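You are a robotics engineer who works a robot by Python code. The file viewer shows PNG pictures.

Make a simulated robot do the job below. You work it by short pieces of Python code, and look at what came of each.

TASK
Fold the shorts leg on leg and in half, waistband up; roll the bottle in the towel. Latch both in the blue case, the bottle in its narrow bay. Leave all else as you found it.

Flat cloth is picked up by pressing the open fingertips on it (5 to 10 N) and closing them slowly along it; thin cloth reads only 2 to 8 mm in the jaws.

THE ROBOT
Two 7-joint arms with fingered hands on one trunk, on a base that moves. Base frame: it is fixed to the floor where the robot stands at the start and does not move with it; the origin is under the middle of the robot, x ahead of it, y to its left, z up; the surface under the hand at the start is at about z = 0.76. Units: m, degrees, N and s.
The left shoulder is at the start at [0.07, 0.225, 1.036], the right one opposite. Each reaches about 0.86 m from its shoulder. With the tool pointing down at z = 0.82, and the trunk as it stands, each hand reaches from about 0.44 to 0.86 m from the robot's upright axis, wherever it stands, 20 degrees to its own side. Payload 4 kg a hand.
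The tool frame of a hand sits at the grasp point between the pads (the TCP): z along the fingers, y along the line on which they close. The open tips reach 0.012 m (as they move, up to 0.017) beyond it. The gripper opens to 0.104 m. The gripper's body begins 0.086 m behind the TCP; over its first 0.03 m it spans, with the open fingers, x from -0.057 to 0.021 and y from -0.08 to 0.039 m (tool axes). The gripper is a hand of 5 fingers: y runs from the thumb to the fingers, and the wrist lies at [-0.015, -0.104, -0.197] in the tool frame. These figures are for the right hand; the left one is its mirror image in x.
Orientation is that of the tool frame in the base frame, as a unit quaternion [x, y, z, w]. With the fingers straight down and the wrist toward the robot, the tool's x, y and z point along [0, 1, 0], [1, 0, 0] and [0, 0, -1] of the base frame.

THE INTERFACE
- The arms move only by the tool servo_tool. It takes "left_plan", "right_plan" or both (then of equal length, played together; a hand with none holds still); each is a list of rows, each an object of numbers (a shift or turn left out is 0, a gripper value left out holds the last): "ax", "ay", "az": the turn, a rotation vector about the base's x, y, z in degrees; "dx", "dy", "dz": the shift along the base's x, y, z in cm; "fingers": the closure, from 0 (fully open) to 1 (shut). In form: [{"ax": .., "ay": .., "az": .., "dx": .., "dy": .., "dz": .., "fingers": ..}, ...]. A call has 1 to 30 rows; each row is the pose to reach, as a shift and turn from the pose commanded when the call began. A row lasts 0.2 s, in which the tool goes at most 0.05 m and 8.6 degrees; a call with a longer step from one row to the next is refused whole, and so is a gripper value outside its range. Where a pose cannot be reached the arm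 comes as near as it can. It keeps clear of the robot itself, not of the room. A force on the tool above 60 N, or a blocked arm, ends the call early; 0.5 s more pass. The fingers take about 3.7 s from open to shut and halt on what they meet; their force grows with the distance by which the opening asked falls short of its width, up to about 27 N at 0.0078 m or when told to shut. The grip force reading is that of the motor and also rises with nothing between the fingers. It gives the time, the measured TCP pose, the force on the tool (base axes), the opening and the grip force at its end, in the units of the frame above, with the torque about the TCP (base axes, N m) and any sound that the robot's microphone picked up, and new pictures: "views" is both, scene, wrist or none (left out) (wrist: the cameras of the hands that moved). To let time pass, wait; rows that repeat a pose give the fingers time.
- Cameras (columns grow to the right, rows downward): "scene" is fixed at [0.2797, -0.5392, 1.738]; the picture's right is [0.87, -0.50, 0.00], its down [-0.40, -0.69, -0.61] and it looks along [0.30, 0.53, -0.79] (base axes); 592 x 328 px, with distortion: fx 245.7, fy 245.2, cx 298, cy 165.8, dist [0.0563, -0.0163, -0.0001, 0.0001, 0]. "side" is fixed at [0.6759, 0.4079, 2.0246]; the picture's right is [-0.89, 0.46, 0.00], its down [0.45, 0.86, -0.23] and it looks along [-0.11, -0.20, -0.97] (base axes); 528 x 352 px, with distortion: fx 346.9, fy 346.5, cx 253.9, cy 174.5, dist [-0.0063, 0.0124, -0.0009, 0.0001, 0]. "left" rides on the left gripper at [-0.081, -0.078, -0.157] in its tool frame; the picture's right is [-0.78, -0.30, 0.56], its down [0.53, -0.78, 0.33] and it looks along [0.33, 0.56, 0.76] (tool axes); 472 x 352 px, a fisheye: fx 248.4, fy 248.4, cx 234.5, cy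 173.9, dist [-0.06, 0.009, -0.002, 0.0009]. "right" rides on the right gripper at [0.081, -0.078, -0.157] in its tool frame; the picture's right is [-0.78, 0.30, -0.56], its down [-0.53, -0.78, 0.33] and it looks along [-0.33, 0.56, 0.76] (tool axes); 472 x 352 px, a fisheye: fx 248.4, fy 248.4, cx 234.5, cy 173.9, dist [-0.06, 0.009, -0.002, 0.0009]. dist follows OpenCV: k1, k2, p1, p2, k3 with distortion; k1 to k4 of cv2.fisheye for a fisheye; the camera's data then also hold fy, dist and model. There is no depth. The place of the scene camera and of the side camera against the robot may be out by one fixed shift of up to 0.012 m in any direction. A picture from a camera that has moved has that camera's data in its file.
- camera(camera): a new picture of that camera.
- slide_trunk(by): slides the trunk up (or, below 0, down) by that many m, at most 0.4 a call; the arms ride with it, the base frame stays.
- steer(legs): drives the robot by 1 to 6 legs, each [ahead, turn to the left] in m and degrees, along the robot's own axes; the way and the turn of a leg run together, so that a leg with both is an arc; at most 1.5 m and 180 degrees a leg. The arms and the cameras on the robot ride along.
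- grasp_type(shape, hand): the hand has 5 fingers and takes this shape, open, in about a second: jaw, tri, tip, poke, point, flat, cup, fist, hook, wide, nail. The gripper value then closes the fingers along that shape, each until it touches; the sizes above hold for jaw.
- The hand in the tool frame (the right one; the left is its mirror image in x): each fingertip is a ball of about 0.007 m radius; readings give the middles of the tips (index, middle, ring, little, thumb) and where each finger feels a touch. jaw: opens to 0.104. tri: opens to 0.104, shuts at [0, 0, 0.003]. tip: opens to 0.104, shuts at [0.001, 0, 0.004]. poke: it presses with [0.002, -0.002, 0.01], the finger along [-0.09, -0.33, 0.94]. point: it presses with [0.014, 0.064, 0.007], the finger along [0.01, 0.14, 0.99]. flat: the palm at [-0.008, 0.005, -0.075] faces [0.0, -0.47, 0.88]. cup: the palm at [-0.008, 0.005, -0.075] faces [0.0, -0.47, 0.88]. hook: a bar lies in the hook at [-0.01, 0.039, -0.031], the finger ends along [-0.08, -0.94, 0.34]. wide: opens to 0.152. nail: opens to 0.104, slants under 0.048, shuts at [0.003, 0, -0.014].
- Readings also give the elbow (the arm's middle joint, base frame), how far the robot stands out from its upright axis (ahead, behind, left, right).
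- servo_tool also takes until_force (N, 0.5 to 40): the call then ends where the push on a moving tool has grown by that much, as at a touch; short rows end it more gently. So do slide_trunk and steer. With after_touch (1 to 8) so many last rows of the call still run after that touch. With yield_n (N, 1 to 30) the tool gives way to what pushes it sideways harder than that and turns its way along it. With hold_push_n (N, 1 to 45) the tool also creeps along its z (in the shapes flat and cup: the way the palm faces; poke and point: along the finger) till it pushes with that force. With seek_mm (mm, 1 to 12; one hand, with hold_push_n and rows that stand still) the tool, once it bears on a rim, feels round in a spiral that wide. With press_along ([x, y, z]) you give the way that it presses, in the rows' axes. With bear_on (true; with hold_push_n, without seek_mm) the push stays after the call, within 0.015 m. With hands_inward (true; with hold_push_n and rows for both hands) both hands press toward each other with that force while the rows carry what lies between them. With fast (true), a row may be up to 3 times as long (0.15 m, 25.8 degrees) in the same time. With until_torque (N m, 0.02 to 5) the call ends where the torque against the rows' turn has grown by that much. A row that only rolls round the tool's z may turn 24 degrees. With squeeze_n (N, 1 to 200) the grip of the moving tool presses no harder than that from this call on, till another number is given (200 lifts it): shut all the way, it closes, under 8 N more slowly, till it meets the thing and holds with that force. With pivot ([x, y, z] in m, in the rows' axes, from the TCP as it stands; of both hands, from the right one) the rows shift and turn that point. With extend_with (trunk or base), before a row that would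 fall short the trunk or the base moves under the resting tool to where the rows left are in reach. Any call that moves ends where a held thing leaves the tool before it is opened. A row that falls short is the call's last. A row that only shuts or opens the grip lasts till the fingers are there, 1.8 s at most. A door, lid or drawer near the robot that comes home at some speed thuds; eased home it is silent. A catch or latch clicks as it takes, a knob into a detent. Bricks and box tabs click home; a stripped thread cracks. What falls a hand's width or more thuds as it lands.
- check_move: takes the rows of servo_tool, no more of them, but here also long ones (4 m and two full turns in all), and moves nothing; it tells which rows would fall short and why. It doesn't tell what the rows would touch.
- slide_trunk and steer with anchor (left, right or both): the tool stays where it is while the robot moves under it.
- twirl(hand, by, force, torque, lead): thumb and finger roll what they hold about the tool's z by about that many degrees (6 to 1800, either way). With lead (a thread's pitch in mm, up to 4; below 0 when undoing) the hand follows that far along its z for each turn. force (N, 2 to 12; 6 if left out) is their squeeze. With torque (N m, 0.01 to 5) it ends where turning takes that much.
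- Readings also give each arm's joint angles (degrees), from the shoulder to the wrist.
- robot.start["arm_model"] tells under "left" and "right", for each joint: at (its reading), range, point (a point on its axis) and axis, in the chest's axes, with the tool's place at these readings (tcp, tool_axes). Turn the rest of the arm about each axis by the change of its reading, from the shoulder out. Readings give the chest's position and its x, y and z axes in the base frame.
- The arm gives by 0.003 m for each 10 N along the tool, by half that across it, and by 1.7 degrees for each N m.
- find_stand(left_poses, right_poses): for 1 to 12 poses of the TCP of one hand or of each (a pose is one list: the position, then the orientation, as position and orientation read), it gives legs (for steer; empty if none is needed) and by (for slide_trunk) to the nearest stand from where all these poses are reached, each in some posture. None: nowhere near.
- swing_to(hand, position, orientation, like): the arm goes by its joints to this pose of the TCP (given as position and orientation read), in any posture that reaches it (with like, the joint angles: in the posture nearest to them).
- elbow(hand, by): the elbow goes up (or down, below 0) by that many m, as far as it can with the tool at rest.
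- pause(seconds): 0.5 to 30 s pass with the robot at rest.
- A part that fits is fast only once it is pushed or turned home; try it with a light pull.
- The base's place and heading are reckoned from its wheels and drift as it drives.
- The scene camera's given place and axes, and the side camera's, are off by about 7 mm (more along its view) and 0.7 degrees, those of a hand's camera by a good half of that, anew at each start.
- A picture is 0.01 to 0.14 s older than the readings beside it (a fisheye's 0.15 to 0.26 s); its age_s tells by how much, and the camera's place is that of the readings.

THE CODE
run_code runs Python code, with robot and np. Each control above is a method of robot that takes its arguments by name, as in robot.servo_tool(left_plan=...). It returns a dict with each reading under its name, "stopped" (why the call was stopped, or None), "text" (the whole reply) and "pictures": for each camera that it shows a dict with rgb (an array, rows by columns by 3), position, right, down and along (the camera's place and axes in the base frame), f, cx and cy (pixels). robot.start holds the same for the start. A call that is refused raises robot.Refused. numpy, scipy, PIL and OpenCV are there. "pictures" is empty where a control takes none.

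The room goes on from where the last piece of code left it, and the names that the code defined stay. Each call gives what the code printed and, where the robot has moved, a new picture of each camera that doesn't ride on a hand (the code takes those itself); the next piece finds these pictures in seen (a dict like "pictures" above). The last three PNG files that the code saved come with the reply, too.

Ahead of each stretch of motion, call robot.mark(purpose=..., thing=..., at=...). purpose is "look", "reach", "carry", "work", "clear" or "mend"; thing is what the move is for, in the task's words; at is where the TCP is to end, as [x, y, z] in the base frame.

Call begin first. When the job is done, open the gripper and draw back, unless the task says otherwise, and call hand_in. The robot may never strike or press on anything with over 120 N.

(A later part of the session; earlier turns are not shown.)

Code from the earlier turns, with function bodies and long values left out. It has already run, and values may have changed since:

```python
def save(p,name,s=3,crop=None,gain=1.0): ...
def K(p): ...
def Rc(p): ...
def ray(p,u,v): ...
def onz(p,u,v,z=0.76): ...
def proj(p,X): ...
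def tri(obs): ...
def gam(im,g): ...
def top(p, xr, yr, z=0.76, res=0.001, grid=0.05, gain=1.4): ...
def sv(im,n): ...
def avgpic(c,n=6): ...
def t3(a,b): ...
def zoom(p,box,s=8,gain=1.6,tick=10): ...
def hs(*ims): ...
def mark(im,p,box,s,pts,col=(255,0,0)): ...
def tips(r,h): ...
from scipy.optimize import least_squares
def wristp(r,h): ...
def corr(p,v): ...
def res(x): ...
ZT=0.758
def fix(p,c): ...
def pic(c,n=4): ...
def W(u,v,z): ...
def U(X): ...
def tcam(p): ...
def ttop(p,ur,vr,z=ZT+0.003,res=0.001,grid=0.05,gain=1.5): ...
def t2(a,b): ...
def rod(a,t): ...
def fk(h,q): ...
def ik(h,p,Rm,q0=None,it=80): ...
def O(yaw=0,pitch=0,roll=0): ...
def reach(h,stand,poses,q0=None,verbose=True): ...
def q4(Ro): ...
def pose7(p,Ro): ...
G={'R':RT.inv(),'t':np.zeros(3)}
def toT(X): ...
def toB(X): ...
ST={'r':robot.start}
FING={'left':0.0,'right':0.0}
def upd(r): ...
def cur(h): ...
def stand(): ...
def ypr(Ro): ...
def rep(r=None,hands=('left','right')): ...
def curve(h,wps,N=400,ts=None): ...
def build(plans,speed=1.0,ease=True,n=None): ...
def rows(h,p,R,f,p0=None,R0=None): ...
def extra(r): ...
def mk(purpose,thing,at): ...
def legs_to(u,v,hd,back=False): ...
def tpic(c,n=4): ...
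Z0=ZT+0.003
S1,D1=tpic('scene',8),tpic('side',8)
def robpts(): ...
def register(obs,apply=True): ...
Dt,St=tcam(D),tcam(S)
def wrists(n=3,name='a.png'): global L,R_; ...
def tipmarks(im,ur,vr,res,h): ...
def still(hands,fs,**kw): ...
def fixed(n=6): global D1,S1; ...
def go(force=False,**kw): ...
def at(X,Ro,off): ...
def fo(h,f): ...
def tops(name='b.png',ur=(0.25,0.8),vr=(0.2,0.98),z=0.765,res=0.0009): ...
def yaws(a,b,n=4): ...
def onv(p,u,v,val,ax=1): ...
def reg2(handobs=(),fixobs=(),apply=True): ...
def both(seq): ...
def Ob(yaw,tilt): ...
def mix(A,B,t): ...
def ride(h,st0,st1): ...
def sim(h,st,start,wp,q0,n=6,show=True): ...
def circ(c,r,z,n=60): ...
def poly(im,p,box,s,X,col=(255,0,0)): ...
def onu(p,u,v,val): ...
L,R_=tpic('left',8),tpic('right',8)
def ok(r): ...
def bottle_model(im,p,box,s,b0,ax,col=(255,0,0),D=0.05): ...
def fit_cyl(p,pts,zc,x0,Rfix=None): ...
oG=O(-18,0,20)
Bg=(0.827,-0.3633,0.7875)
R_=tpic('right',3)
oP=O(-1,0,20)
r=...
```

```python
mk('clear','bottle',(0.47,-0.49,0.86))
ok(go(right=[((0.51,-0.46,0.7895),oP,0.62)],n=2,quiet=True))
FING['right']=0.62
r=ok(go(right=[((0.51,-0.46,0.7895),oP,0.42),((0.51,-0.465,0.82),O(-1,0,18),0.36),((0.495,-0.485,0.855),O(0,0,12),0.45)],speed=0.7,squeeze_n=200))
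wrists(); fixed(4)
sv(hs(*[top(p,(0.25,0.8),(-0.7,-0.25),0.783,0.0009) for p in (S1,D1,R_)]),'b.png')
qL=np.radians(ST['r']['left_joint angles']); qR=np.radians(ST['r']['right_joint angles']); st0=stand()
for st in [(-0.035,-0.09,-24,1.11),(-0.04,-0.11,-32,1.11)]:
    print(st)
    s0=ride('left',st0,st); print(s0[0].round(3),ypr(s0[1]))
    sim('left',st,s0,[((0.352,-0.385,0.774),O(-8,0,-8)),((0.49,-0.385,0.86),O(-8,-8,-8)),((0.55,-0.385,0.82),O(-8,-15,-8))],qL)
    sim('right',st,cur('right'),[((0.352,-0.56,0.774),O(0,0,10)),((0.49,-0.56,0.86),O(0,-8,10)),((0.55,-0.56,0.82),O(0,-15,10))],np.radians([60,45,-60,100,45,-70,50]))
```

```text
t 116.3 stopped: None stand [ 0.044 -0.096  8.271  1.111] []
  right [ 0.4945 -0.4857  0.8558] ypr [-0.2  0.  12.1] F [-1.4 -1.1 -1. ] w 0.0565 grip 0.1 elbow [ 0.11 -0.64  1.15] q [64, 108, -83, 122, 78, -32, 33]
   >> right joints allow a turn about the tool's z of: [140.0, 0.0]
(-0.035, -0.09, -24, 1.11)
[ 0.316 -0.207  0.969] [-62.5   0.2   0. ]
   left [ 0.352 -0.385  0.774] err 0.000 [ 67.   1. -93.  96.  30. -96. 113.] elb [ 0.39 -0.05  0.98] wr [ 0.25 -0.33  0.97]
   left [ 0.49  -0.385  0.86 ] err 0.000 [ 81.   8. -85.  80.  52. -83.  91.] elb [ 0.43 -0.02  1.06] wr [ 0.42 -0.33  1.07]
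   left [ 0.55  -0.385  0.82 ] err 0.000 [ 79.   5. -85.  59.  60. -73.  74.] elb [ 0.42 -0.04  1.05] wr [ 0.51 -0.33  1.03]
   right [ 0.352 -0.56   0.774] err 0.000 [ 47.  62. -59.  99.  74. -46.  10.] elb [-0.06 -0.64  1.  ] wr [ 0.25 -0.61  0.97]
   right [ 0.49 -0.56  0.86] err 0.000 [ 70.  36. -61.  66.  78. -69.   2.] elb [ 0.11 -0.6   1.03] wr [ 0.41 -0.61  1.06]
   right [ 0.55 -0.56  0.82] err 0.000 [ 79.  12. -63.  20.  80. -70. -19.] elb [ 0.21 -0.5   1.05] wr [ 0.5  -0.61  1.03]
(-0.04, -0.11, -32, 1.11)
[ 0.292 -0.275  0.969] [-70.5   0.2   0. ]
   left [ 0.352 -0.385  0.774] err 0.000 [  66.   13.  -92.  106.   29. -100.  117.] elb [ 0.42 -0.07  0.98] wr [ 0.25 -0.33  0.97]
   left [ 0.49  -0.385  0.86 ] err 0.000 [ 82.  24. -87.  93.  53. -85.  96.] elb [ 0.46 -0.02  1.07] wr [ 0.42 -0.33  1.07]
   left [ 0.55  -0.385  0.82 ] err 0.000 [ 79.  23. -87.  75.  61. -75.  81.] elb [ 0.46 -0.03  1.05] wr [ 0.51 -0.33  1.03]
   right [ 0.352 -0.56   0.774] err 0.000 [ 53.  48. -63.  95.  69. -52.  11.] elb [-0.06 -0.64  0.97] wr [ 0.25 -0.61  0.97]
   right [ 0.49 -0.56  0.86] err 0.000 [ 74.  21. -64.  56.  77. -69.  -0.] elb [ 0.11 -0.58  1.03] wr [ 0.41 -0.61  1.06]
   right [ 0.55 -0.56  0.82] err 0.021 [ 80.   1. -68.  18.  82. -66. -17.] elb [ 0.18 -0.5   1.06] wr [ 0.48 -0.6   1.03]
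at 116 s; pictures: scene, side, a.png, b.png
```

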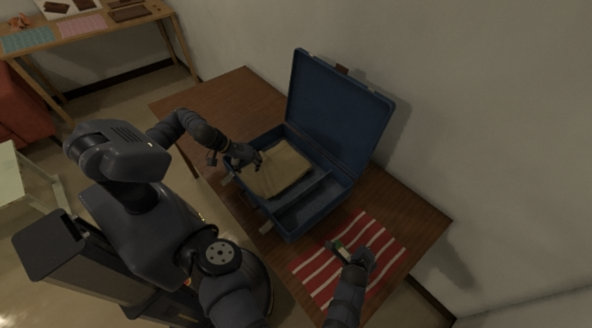

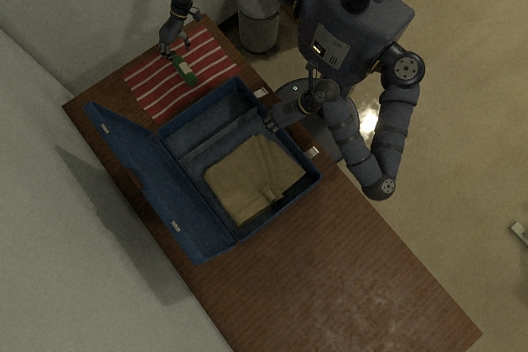

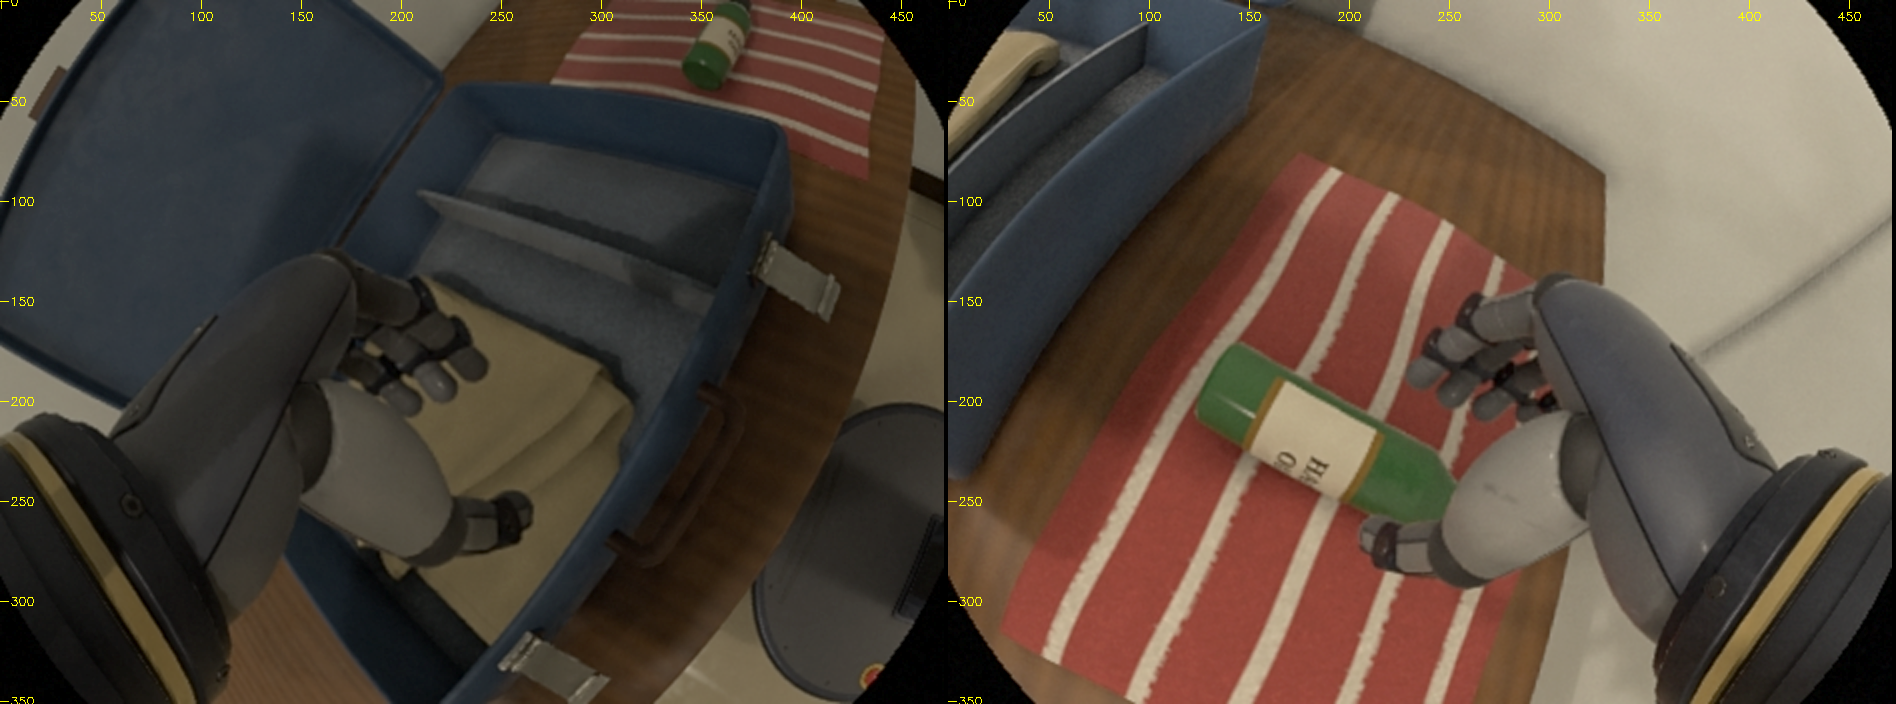

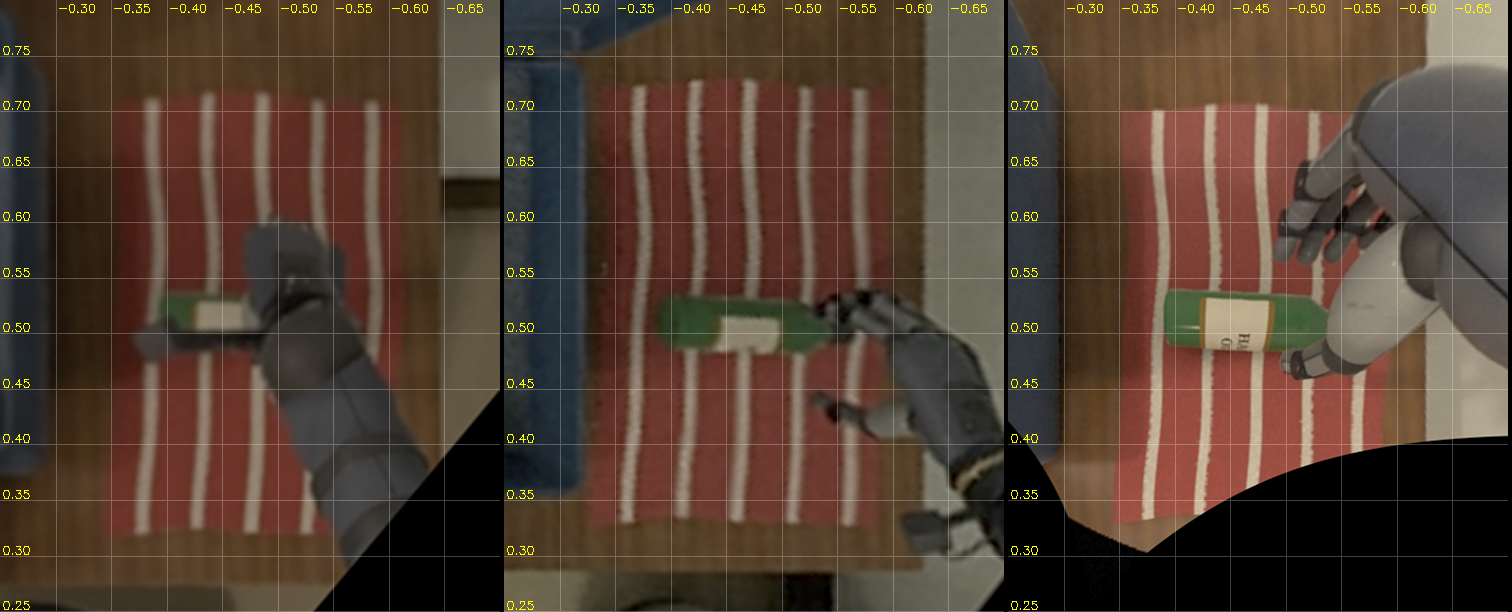

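```python
oL=O(-8,0.8,-8); oR=O(0,0.8,10); f=0.56
tL=(0.354,-0.385); tR=(0.354,-0.558)
mk('reach','towel',(*tR,0.80))
r=ok(upd(robot.steer(legs=[[-0.05,-28]],anchor='right'))); rep(r); extra(r)
pl=dict(left=[((0.33,-0.30,0.94),O(-30,0,-4),f),((0.345,-0.375,0.86),O(-12,0,-8),f),((*tL,0.80),oL,f)],
        right=[((0.45,-0.53,0.86),O(0,0,11),f),((0.385,-0.558,0.84),oR,f),((*tR,0.80),oR,f)])
r=ok(go(**pl,speed=0.85))
wrists(); fixed(4)
ur,vr=(0.25,0.6),(-0.68,-0.26)
sv(hs(tipmarks(top(L,ur,vr,Z0,0.0007,0.02),ur,vr,0.0007,'left'),tipmarks(top(R_,ur,vr,Z0,0.0007,0.02),ur,vr,0.0007,'right'),top(Dt,ur,vr,Z0,0.0007,0.02)),'b.png')
```

```text
t 121.0 stopped: None stand [-9.0000e-03 -9.2000e-02 -2.0129e+01  1.1100e+00] []
  left [ 0.3524 -0.184   0.9698] ypr [-58.3   0.    0.1] F [-0.4 -1.9  0.2] w 0.0475 grip 0.1 elbow [0.45 0.16 1.04] q [73, 33, -60, 139, 63, -96, 56]
  right [ 0.4936 -0.4857  0.8553] ypr [-0.4 -0.1 12.2] F [-2.3 -1.4  0.9] w 0.0566 grip 0.0 elbow [ 0.09 -0.63  1.05] q [73, 52, -77, 94, 75, -51, 26]
t 123.5 stopped: None stand [-9.0000e-03 -9.2000e-02 -2.0029e+01  1.1110e+00] []
  left [ 0.3545 -0.3847  0.7998] ypr [-7.9  1.  -7.8] F [-0.1  0.5  1.7] w 0.0467 grip 0.0 elbow [ 0.4  -0.06  1.  ] q [71, -6, -95, 96, 33, -99, 115]
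  right [ 0.3539 -0.5576  0.8005] ypr [ 0.1  1.1 10.1] F [-1.  -0.7  0.4] w 0.0462 grip 0.0 elbow [-0.05 -0.65  1.07] q [62, 78, -80, 109, 78, -36, 16]
   >> left joints allow a turn about the tool's z of: [90.0, -50.0]
   >> right joints allow a turn about the tool's z of: [150.0, -180.0]
at 123 s; pictures: scene, side, a.png, b.png
```

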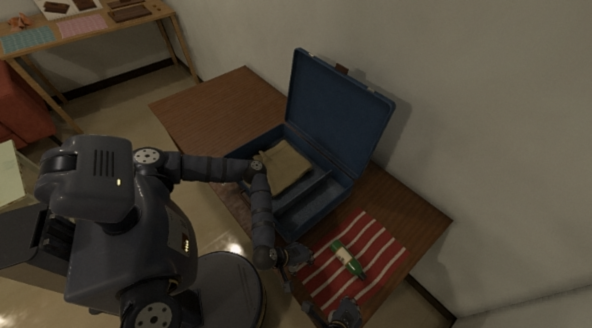

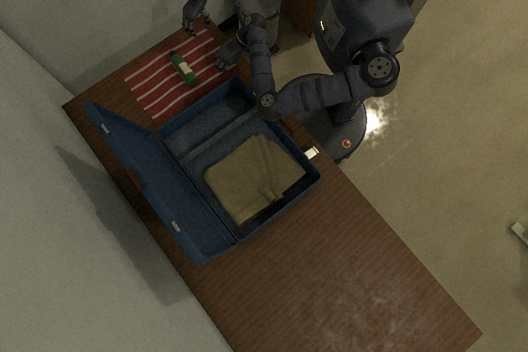

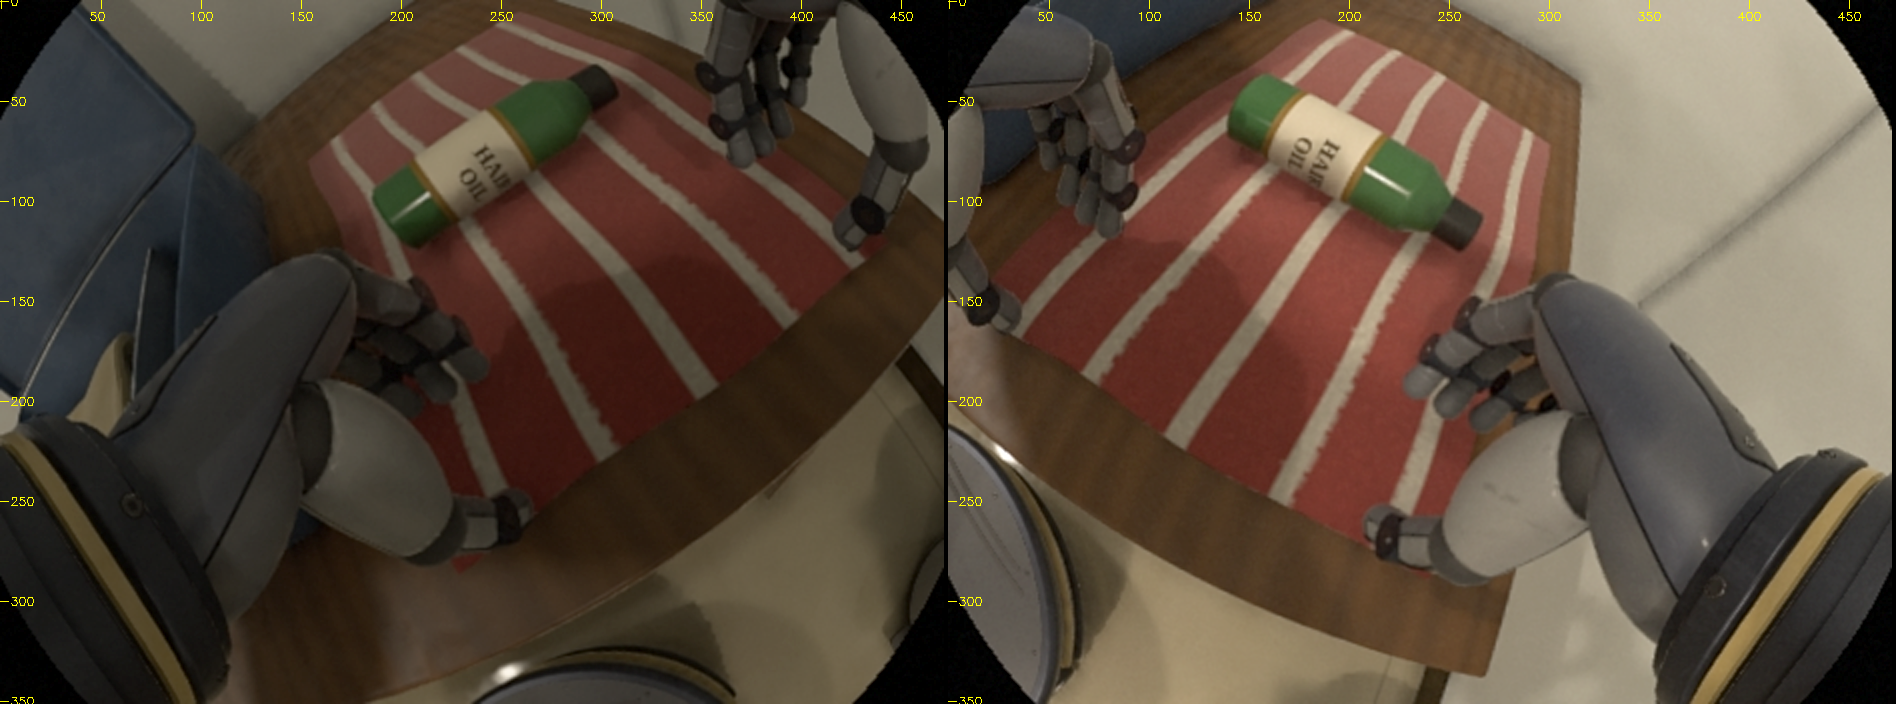

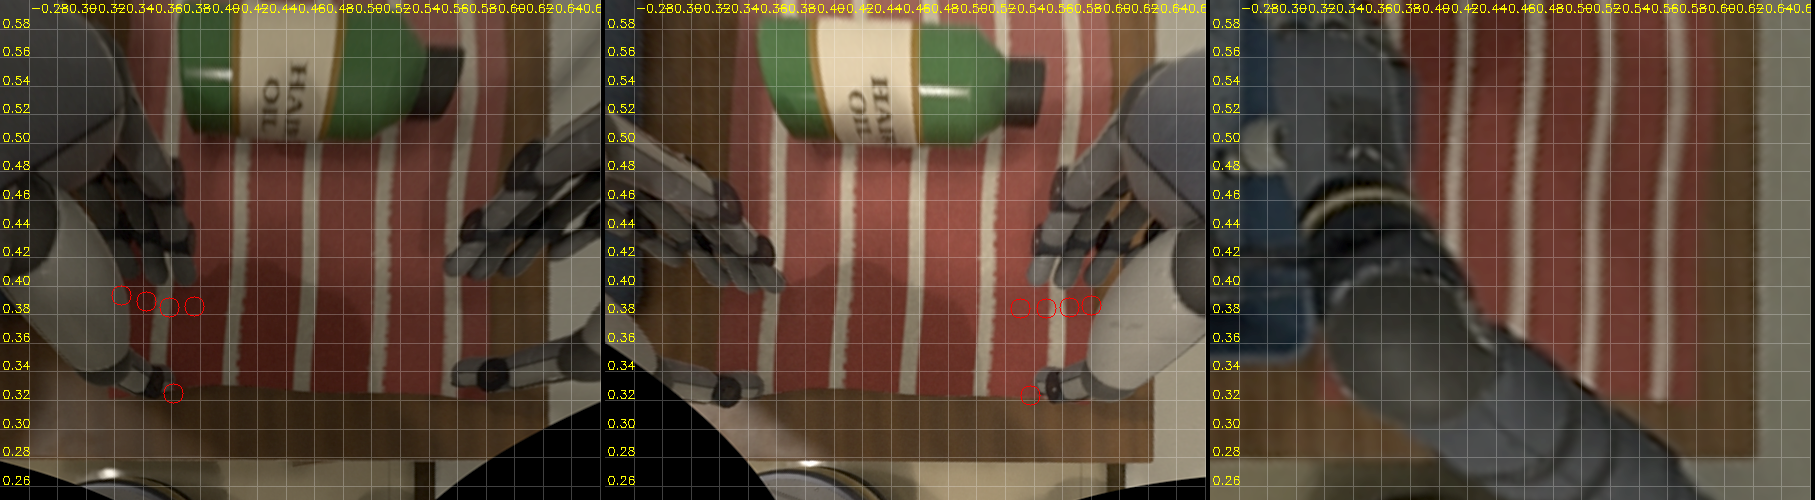

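```python
mk('reach','towel',(0.37,-0.558,0.773))
ok(go(left=[((0.360,-0.385,0.777),oL,f)],right=[((0.357,-0.558,0.777),oR,f)],n=2,quiet=True))
def slide_rows(fs,du):
    o=[]
    for ff,d in zip(fs,du):
        x=G['R'].inv().apply([d,0,0])*100; o.append(dict(dx=float(x[0]),dy=float(x[1]),fingers=float(ff)))
    return o
fs=[f]*4+list(np.linspace(f,1,13)[1:])+[1]; du=[0]*4+list(np.linspace(0,0.012,13)[1:])+[0.012]
r=upd(robot.servo_tool(left_plan=slide_rows(fs,du),right_plan=slide_rows(fs,du),hold_push_n=7)); FING['left']=FING['right']=1.0; rep(r); extra(r)
wrists()
```

```text
t 128.4 stopped: stopped in row 15 (left hand): the held thing left the tool; the commanded pose is now the measured one stand [-9.0000e-03 -9.2000e-02 -2.0029e+01  1.1110e+00] []
  left [ 0.3702 -0.3857  0.7729] ypr [-8.2  1.  -8. ] F [-0.3 -0.6  1.7] w 0.0051 grip 17.2 elbow [ 0.4  -0.05  0.98] q [66, -4, -94, 93, 28, -96, 111]
  right [ 0.3693 -0.5563  0.7733] ypr [0.3 1.2 9.5] F [ 0.1 -2.   3.8] w 0.0032 grip 18.4 elbow [-0.03 -0.65  1.06] q [60, 73, -80, 105, 75, -34, 17]
   >> left joints allow a turn about the tool's z of: [170.0, -50.0]
   >> right joints allow a turn about the tool's z of: [160.0, -170.0]
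   >> stopped in row 15 (left hand): the held thing left the tool; the commanded pose is now the measured one
at 128 s; pictures: scene, side, a.png
```

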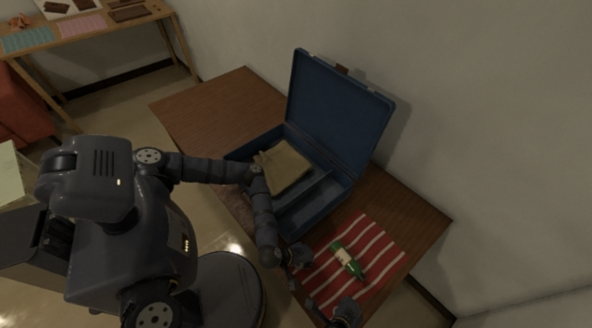

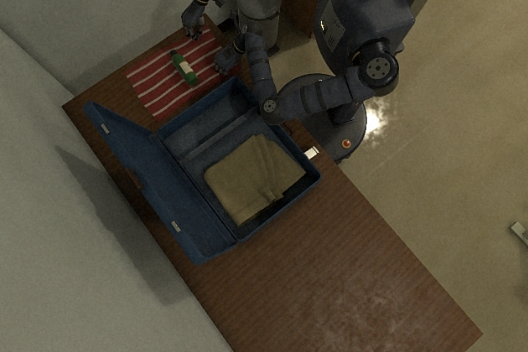

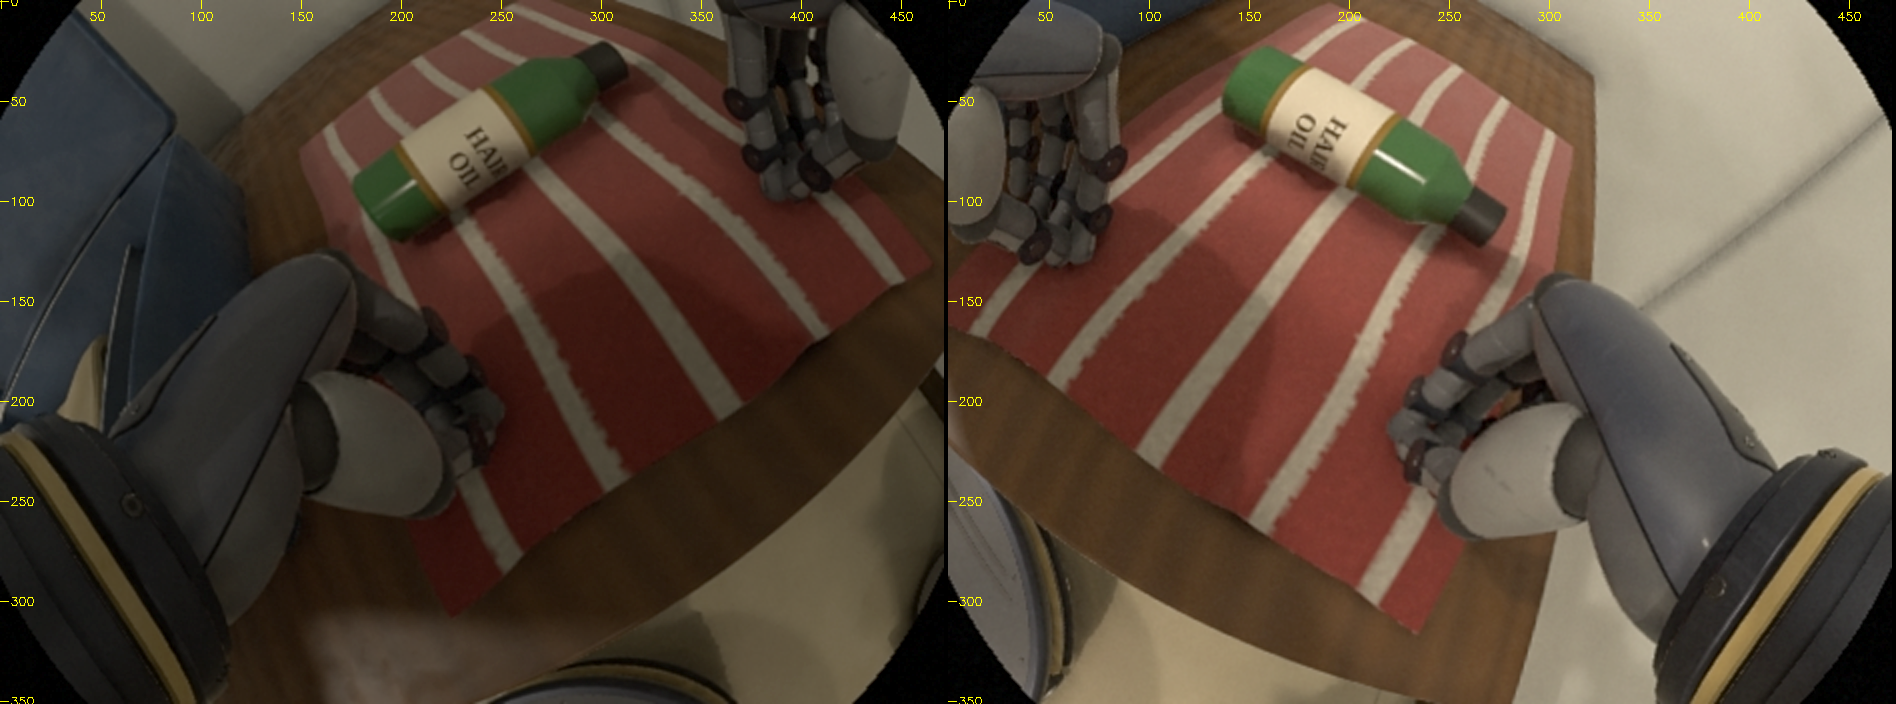

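```python
print('edge L',[onz(L,*uv,Z0).round(4)[:2].tolist() for uv in [(225,308),(256,281),(310,241),(366,207),(412,167),(450,141)]])
print('edge R',[onz(R_,*uv,Z0).round(4)[:2].tolist() for uv in [(234,316),(209,294),(156,261),(100,230),(55,193),(15,167)]])
fit_cyl(R_,[(170,22),(200,38),(245,65),(146,68),(178,90),(215,107)],lambda r:ZT+0.003+r,[0.51,0,0.025,-0.46]);
print(ST['r']['left_fingertips'],ST['r']['right_fingertips'])
```

```text
edge L [[0.3155, -0.3381], [0.3231, -0.3713], [0.3268, -0.4208], [0.3216, -0.4683], [0.3205, -0.5185], [0.3113, -0.566]]
edge R [[0.3041, -0.5879], [0.3147, -0.5624], [0.322, -0.5163], [0.3222, -0.4694], [0.3268, -0.4223], [0.3228, -0.3737]]
u 0.4987 at v -0.460, yaw -3.3, R 0.0280 [ 0.8  0.  -0.8 -0.7  2.7 -2. ]
[[-0.0052, 0.0089, 0.0031], [0.0115, 0.0068, 0.0017], [0.0268, 0.0061, 0.0003], [0.0428, 0.0085, -0.0112], [-0.0001, 0.0018, -0.001]] [[0.0059, 0.008, 0.0037], [-0.0111, 0.0064, 0.0015], [-0.0264, 0.0052, 0.0], [-0.0412, 0.0072, -0.0124], [0.0013, 0.0017, -0.001]]
at 128 s; pictures: none, as the robot has not moved
```

```python
oL=O(-13,1.5,0); oR=O(11,1.5,0); f=0.5; tL=(0.365,-0.376); tR=(0.356,-0.566)
mk('mend','towel',(*tR,0.773))
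ok(go(left=[((0.369,-0.384,0.787),O(-9,1,-6),0.85),((*tL,0.787),oL,f),((*tL,0.777),oL,f)],right=[((0.367,-0.558,0.787),O(2,1,7),0.85),((*tR,0.787),oR,f),((*tR,0.777),oR,f)],speed=0.9))
r=still(['left','right'],[f]*4+list(np.linspace(f,1,14)[1:])+[1],hold_push_n=8)
wrists()
```

```text
t 131.2 stopped: None stand [-9.0000e-03 -9.2000e-02 -2.0029e+01  1.1110e+00] []
  left [ 0.3652 -0.3762  0.7765] ypr [-12.9   1.7  -0. ] F [ 0.6 -0.   1.3] w 0.0515 grip 0.2 elbow [ 0.4  -0.06  0.99] q [68, -6, -95, 92, 31, -99, 104]
  right [ 0.3561 -0.5668  0.7755] ypr [11.   1.4  0.2] F [-0.7 -1.2  1.7] w 0.0509 grip 0.0 elbow [-0.04 -0.65  1.06] q [60, 75, -81, 107, 74, -35, 4]
   >> left joints allow a turn about the tool's z of: [180.0, -40.0]
   >> right joints allow a turn about the tool's z of: [160.0, -170.0]
t 138.7 stopped: None stand [-9.0000e-03 -9.2000e-02 -2.0029e+01  1.1110e+00] [('left_touch', [[-0.0104, 0.0113, 0.0109], None, None, None, None])]
  left [ 0.3648 -0.377   0.7712] ypr [-12.9   2.   -0.4] F [0.4 1.7 9.2] w 0.0067 grip 26.4 elbow [ 0.4  -0.06  0.98] q [67, -6, -96, 92, 30, -98, 104]
  right [ 0.3561 -0.5663  0.7712] ypr [10.9  1.8 -0. ] F [-1.1 -2.3  6.8] w 0.0058 grip 27.1 elbow [-0.04 -0.65  1.06] q [59, 75, -80, 107, 73, -34, 4]
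   >> left joints allow a turn about the tool's z of: [90.0, -40.0]
   >> right joints allow a turn about the tool's z of: [160.0, -170.0]
at 139 s; pictures: scene, side, a.png
```

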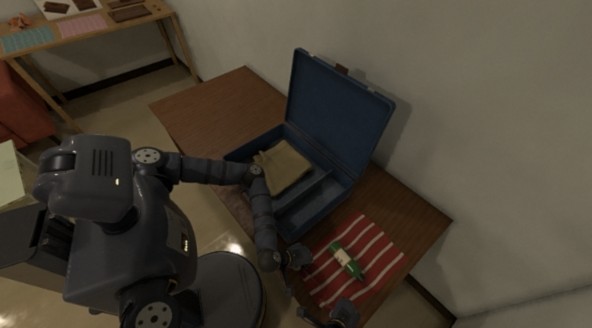

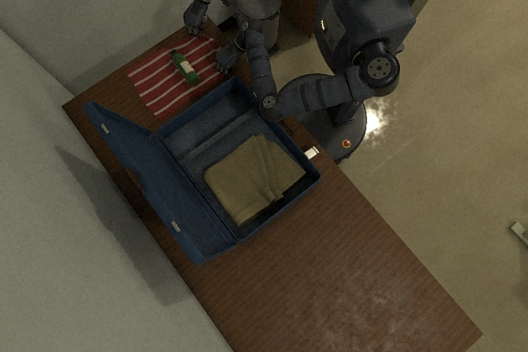

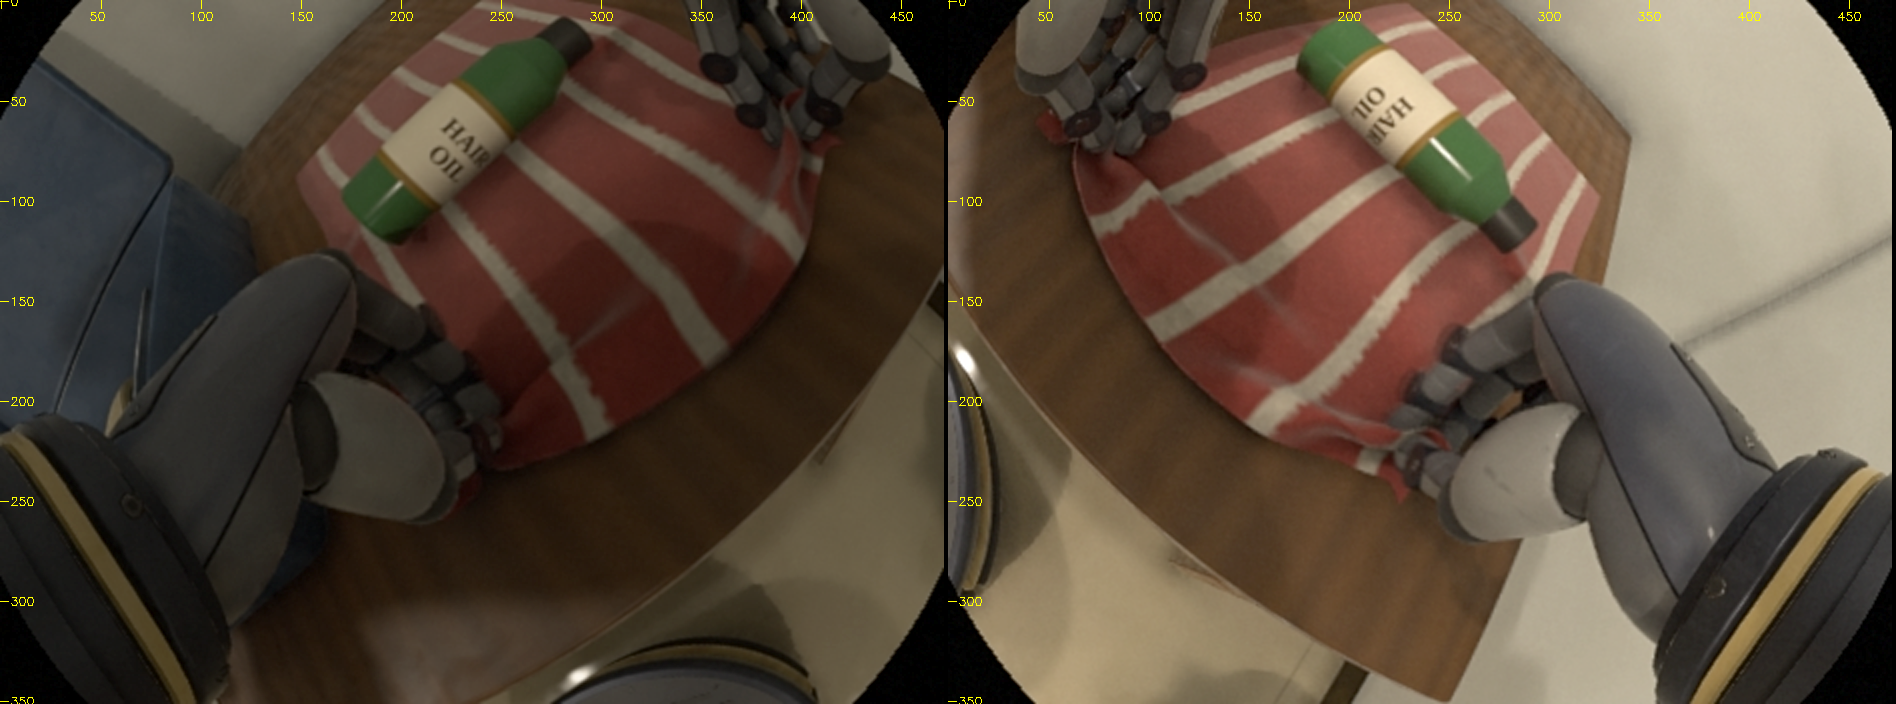

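```python
fixed(6)
x=fit_cyl(R_,[(203,10),(228,33),(270,70),(175,42),(203,68),(245,108)],lambda r:ZT+0.003+r,[0.5,0,0.025,-0.46],Rfix=0.0248)
print(tri([(R_,203,10),(L,171,95)]))
sv(hs(*[top(p,(0.25,0.8),(-0.7,-0.25),0.786,0.0009) for p in (S1,D1,R_)]),'b.png')
```

```text
u 0.4968 at v -0.460, yaw -0.7, R 0.0250 [ 0.1 -1.8  0.2 -0.8 -0.  -0.3]
(array([ 0.5287, -0.3936,  0.7987]), [0.0003, 0.0003])
at 139 s; pictures: b.png
```

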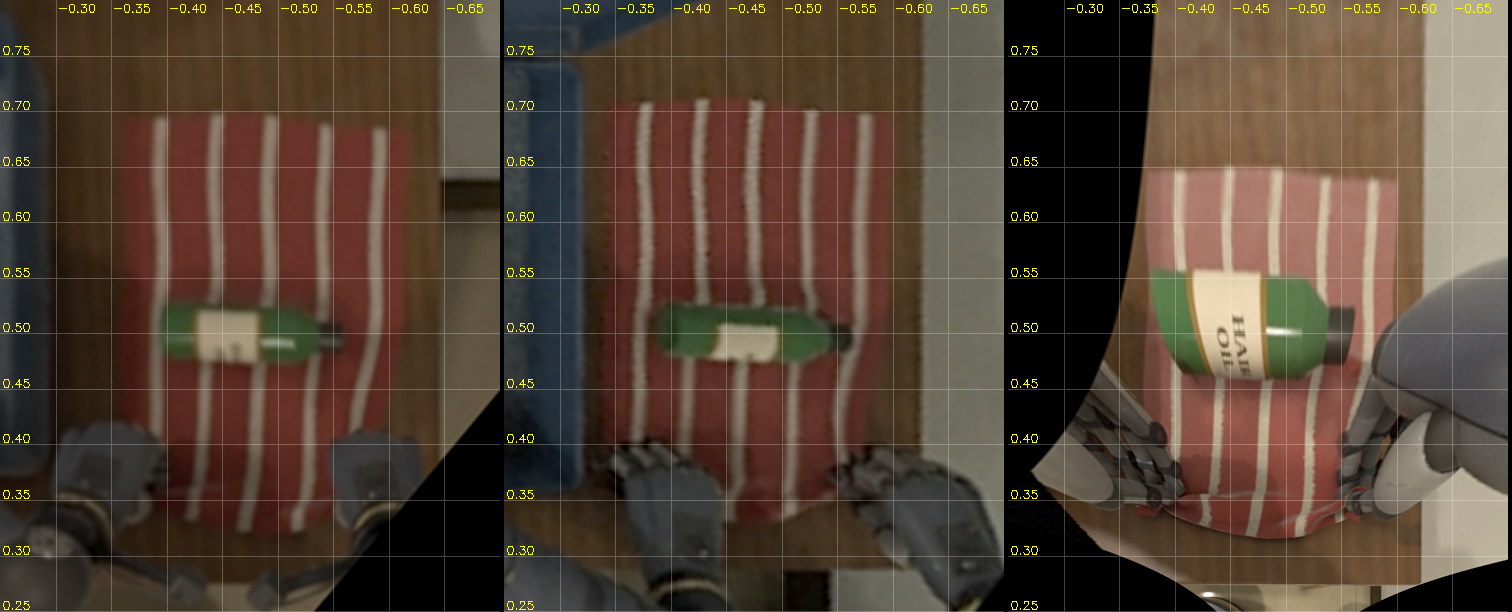

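```python
ub=0.499
def flap(seq): return dict(left=[((ub+du,vl,0.786+dz),O(yl,p,0)) for du,dz,p,vl,vr_,yl,yr in seq],right=[((ub+du,vr_,0.786+dz),O(yr,p,0)) for du,dz,p,vl,vr_,yl,yr in seq])
seq=[(-0.122,0.015,0,-0.377,-0.568,-13,11),(-0.085,0.058,-4,-0.377,-0.571,-12,10),(-0.03,0.078,-9,-0.378,-0.574,-11,9),(0.015,0.068,-14,-0.379,-0.576,-10,8),(0.05,0.035,-18,-0.379,-0.577,-10,8)]
mk('work','towel',(ub+0.05,-0.577,0.821))
r=ok(go(**flap(seq),speed=0.5))
wrists(); fixed(4)
sv(hs(*[top(p,(0.35,0.8),(-0.7,-0.25),0.786,0.0007) for p in (S1,D1)]),'b.png')
```

```text
t 142.0 stopped: None stand [-9.0000e-03 -9.2000e-02 -2.0029e+01  1.1110e+00] []
  left [ 0.5496 -0.3783  0.8159] ypr [-10.2 -18.6   0.1] F [-0.8 -0.7  1.9] w 0.0038 grip 27.1 elbow [ 0.41 -0.06  1.05] q [78, -6, -83, 49, 59, -81, 66]
  right [ 0.5486 -0.577   0.8171] ypr [  8.  -18.6   0.1] F [-1.1  0.2  2. ] w 0.0027 grip 26.4 elbow [ 0.21 -0.56  1.05] q [78, 29, -77, 47, 82, -70, -12]
   >> left joints allow a turn about the tool's z of: [80.0, -20.0]
   >> right joints allow a turn about the tool's z of: [90.0, -20.0]
at 142 s; pictures: scene, side, a.png, b.png
```

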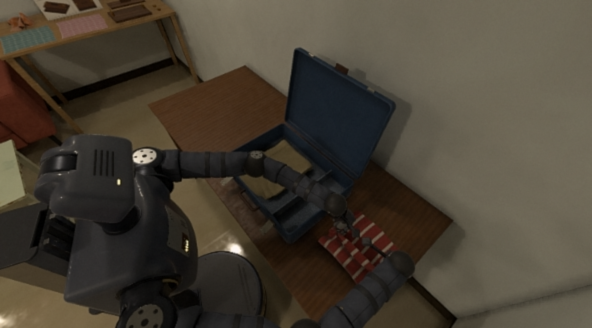

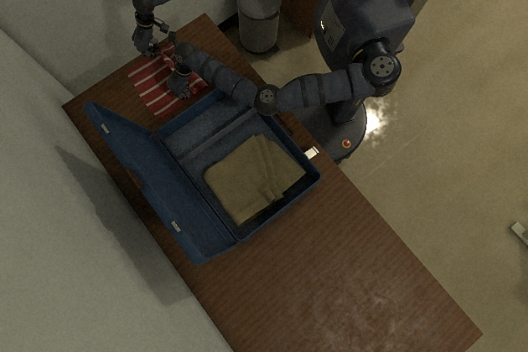

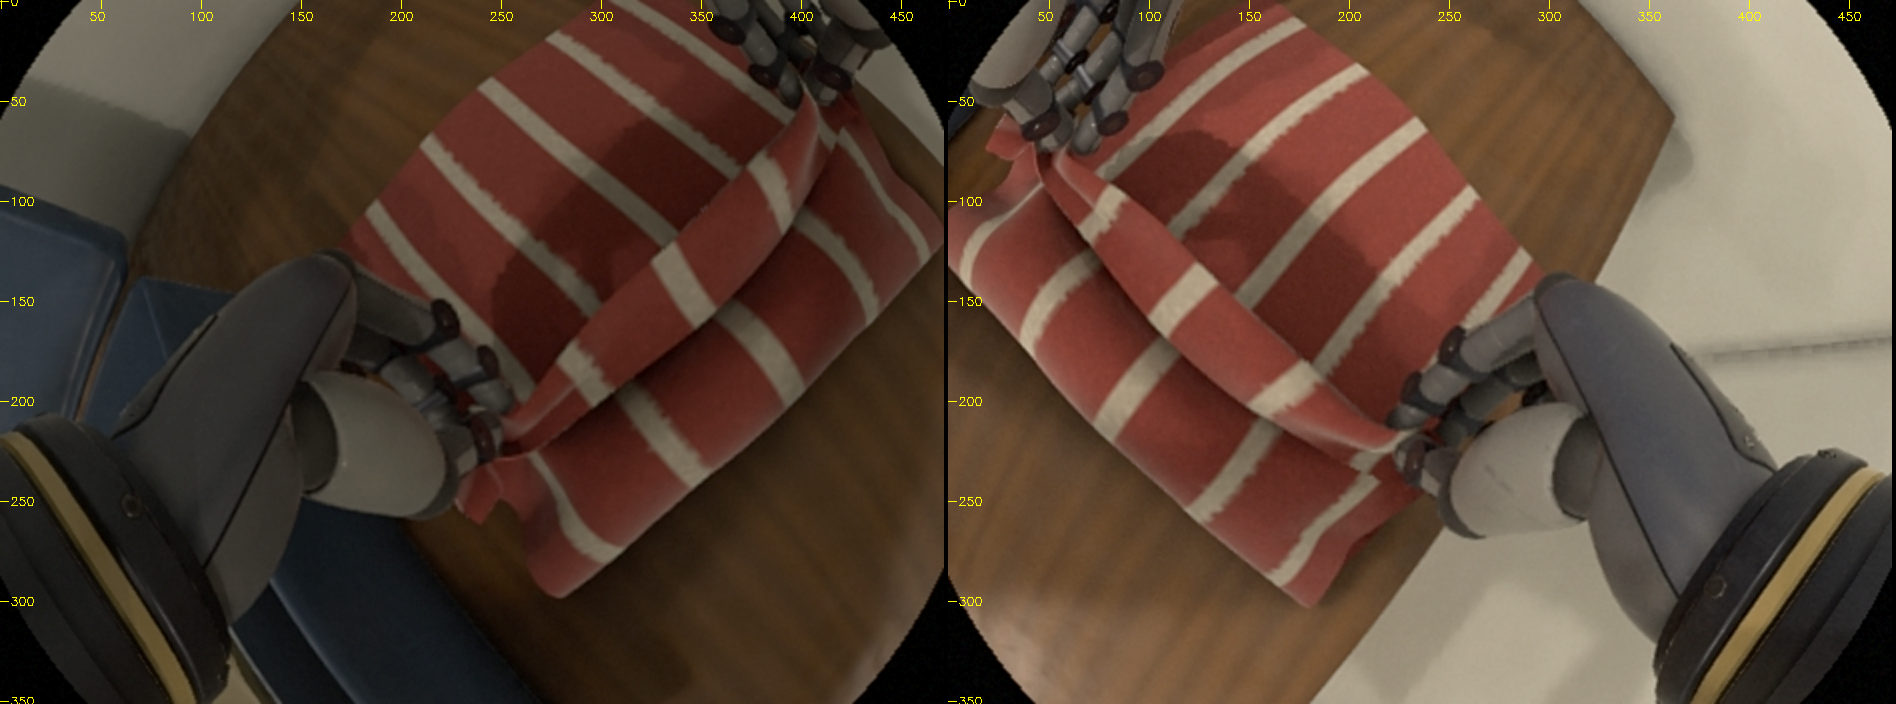

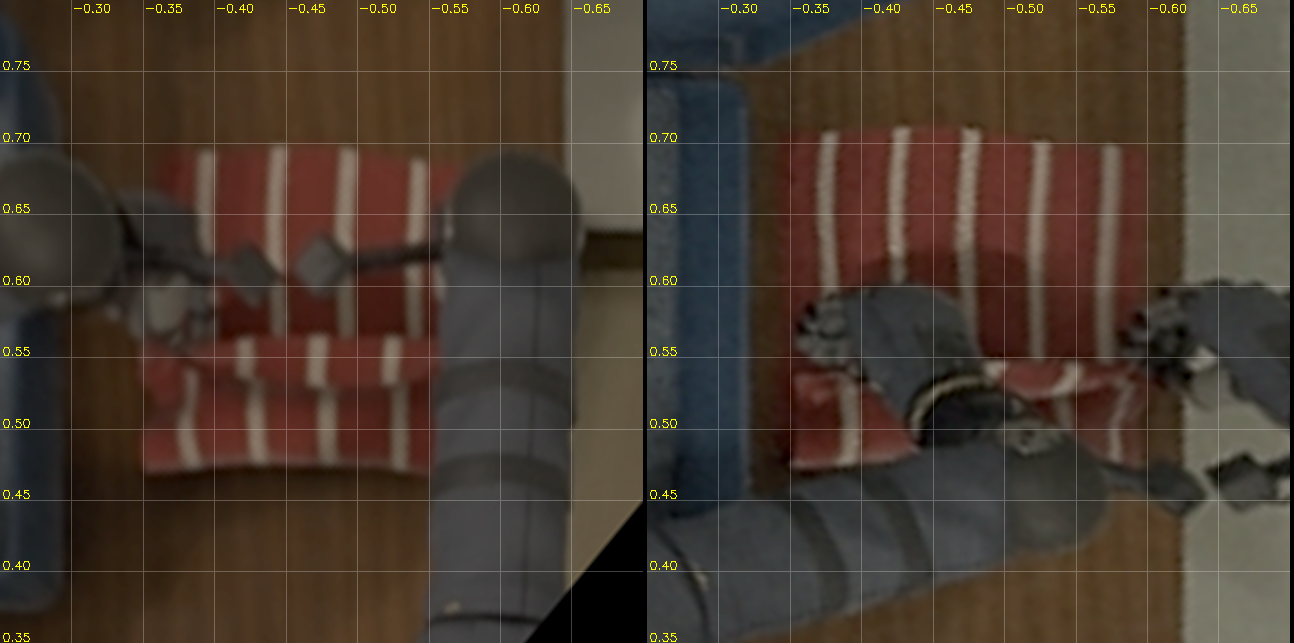

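```python
mk('work','towel',(0.556,-0.578,0.78))
r=ok(go(left=[((0.560,-0.377,0.798),O(-10,-20,0)),((0.556,-0.376,0.779),O(-10,-20,0))],right=[((0.560,-0.578,0.798),O(8,-20,0)),((0.556,-0.578,0.779),O(8,-20,0))],n=4))
wrists(name='b.png')
mk('clear','towel',(0.56,-0.57,0.86))
r=ok(go(left=[((0.560,-0.376,0.783),O(-10,-20,0),0.75),((0.572,-0.374,0.81),O(-12,-14,0),0.62),((0.565,-0.36,0.87),O(-18,-6,0),0.55)],
        right=[((0.560,-0.578,0.783),O(8,-20,0),0.75),((0.572,-0.578,0.81),O(6,-12,0),0.62),((0.56,-0.565,0.87),O(4,2,0),0.55)],speed=0.7))
wrists(); fixed(4)
```

```text
t 143.4 stopped: None stand [-9.0000e-03 -9.2000e-02 -2.0029e+01  1.1110e+00] []
  left [ 0.5558 -0.3765  0.7793] ypr [ -9.9 -19.8   0.2] F [-1.2 -0.3  1.8] w 0.0038 grip 26.6 elbow [ 0.41 -0.07  1.03] q [75, -8, -83, 42, 58, -77, 63]
  right [ 0.5562 -0.5777  0.7793] ypr [  8.1 -19.8  -0. ] F [-0.3  1.   1.4] w 0.0027 grip 27.4 elbow [ 0.23 -0.54  1.04] q [76, 24, -77, 37, 81, -67, -17]
   >> left joints allow a turn about the tool's z of: [70.0, -20.0]
   >> right joints allow a turn about the tool's z of: [80.0, -10.0]
t 146.6 stopped: None stand [-9.0000e-03 -9.2000e-02 -2.0029e+01  1.1110e+00] []
  left [ 0.5654 -0.3592  0.8694] ypr [-17.9  -6.1  -0. ] F [-1.8 -0.5  0.5] w 0.0461 grip 0.1 elbow [ 0.44 -0.01  1.07] q [83, 4, -85, 69, 53, -80, 69]
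  right [ 0.5601 -0.5649  0.8692] ypr [4.1 1.9 0.3] F [-0.6 -0.5  0.8] w 0.0453 grip 0.1 elbow [ 0.14 -0.61  1.06] q [77, 44, -76, 72, 77, -53, 5]
   >> left joints allow a turn about the tool's z of: [100.0, -50.0]
   >> right joints allow a turn about the tool's z of: [130.0, -60.0]
at 147 s; pictures: scene, side, b.png, a.png
```

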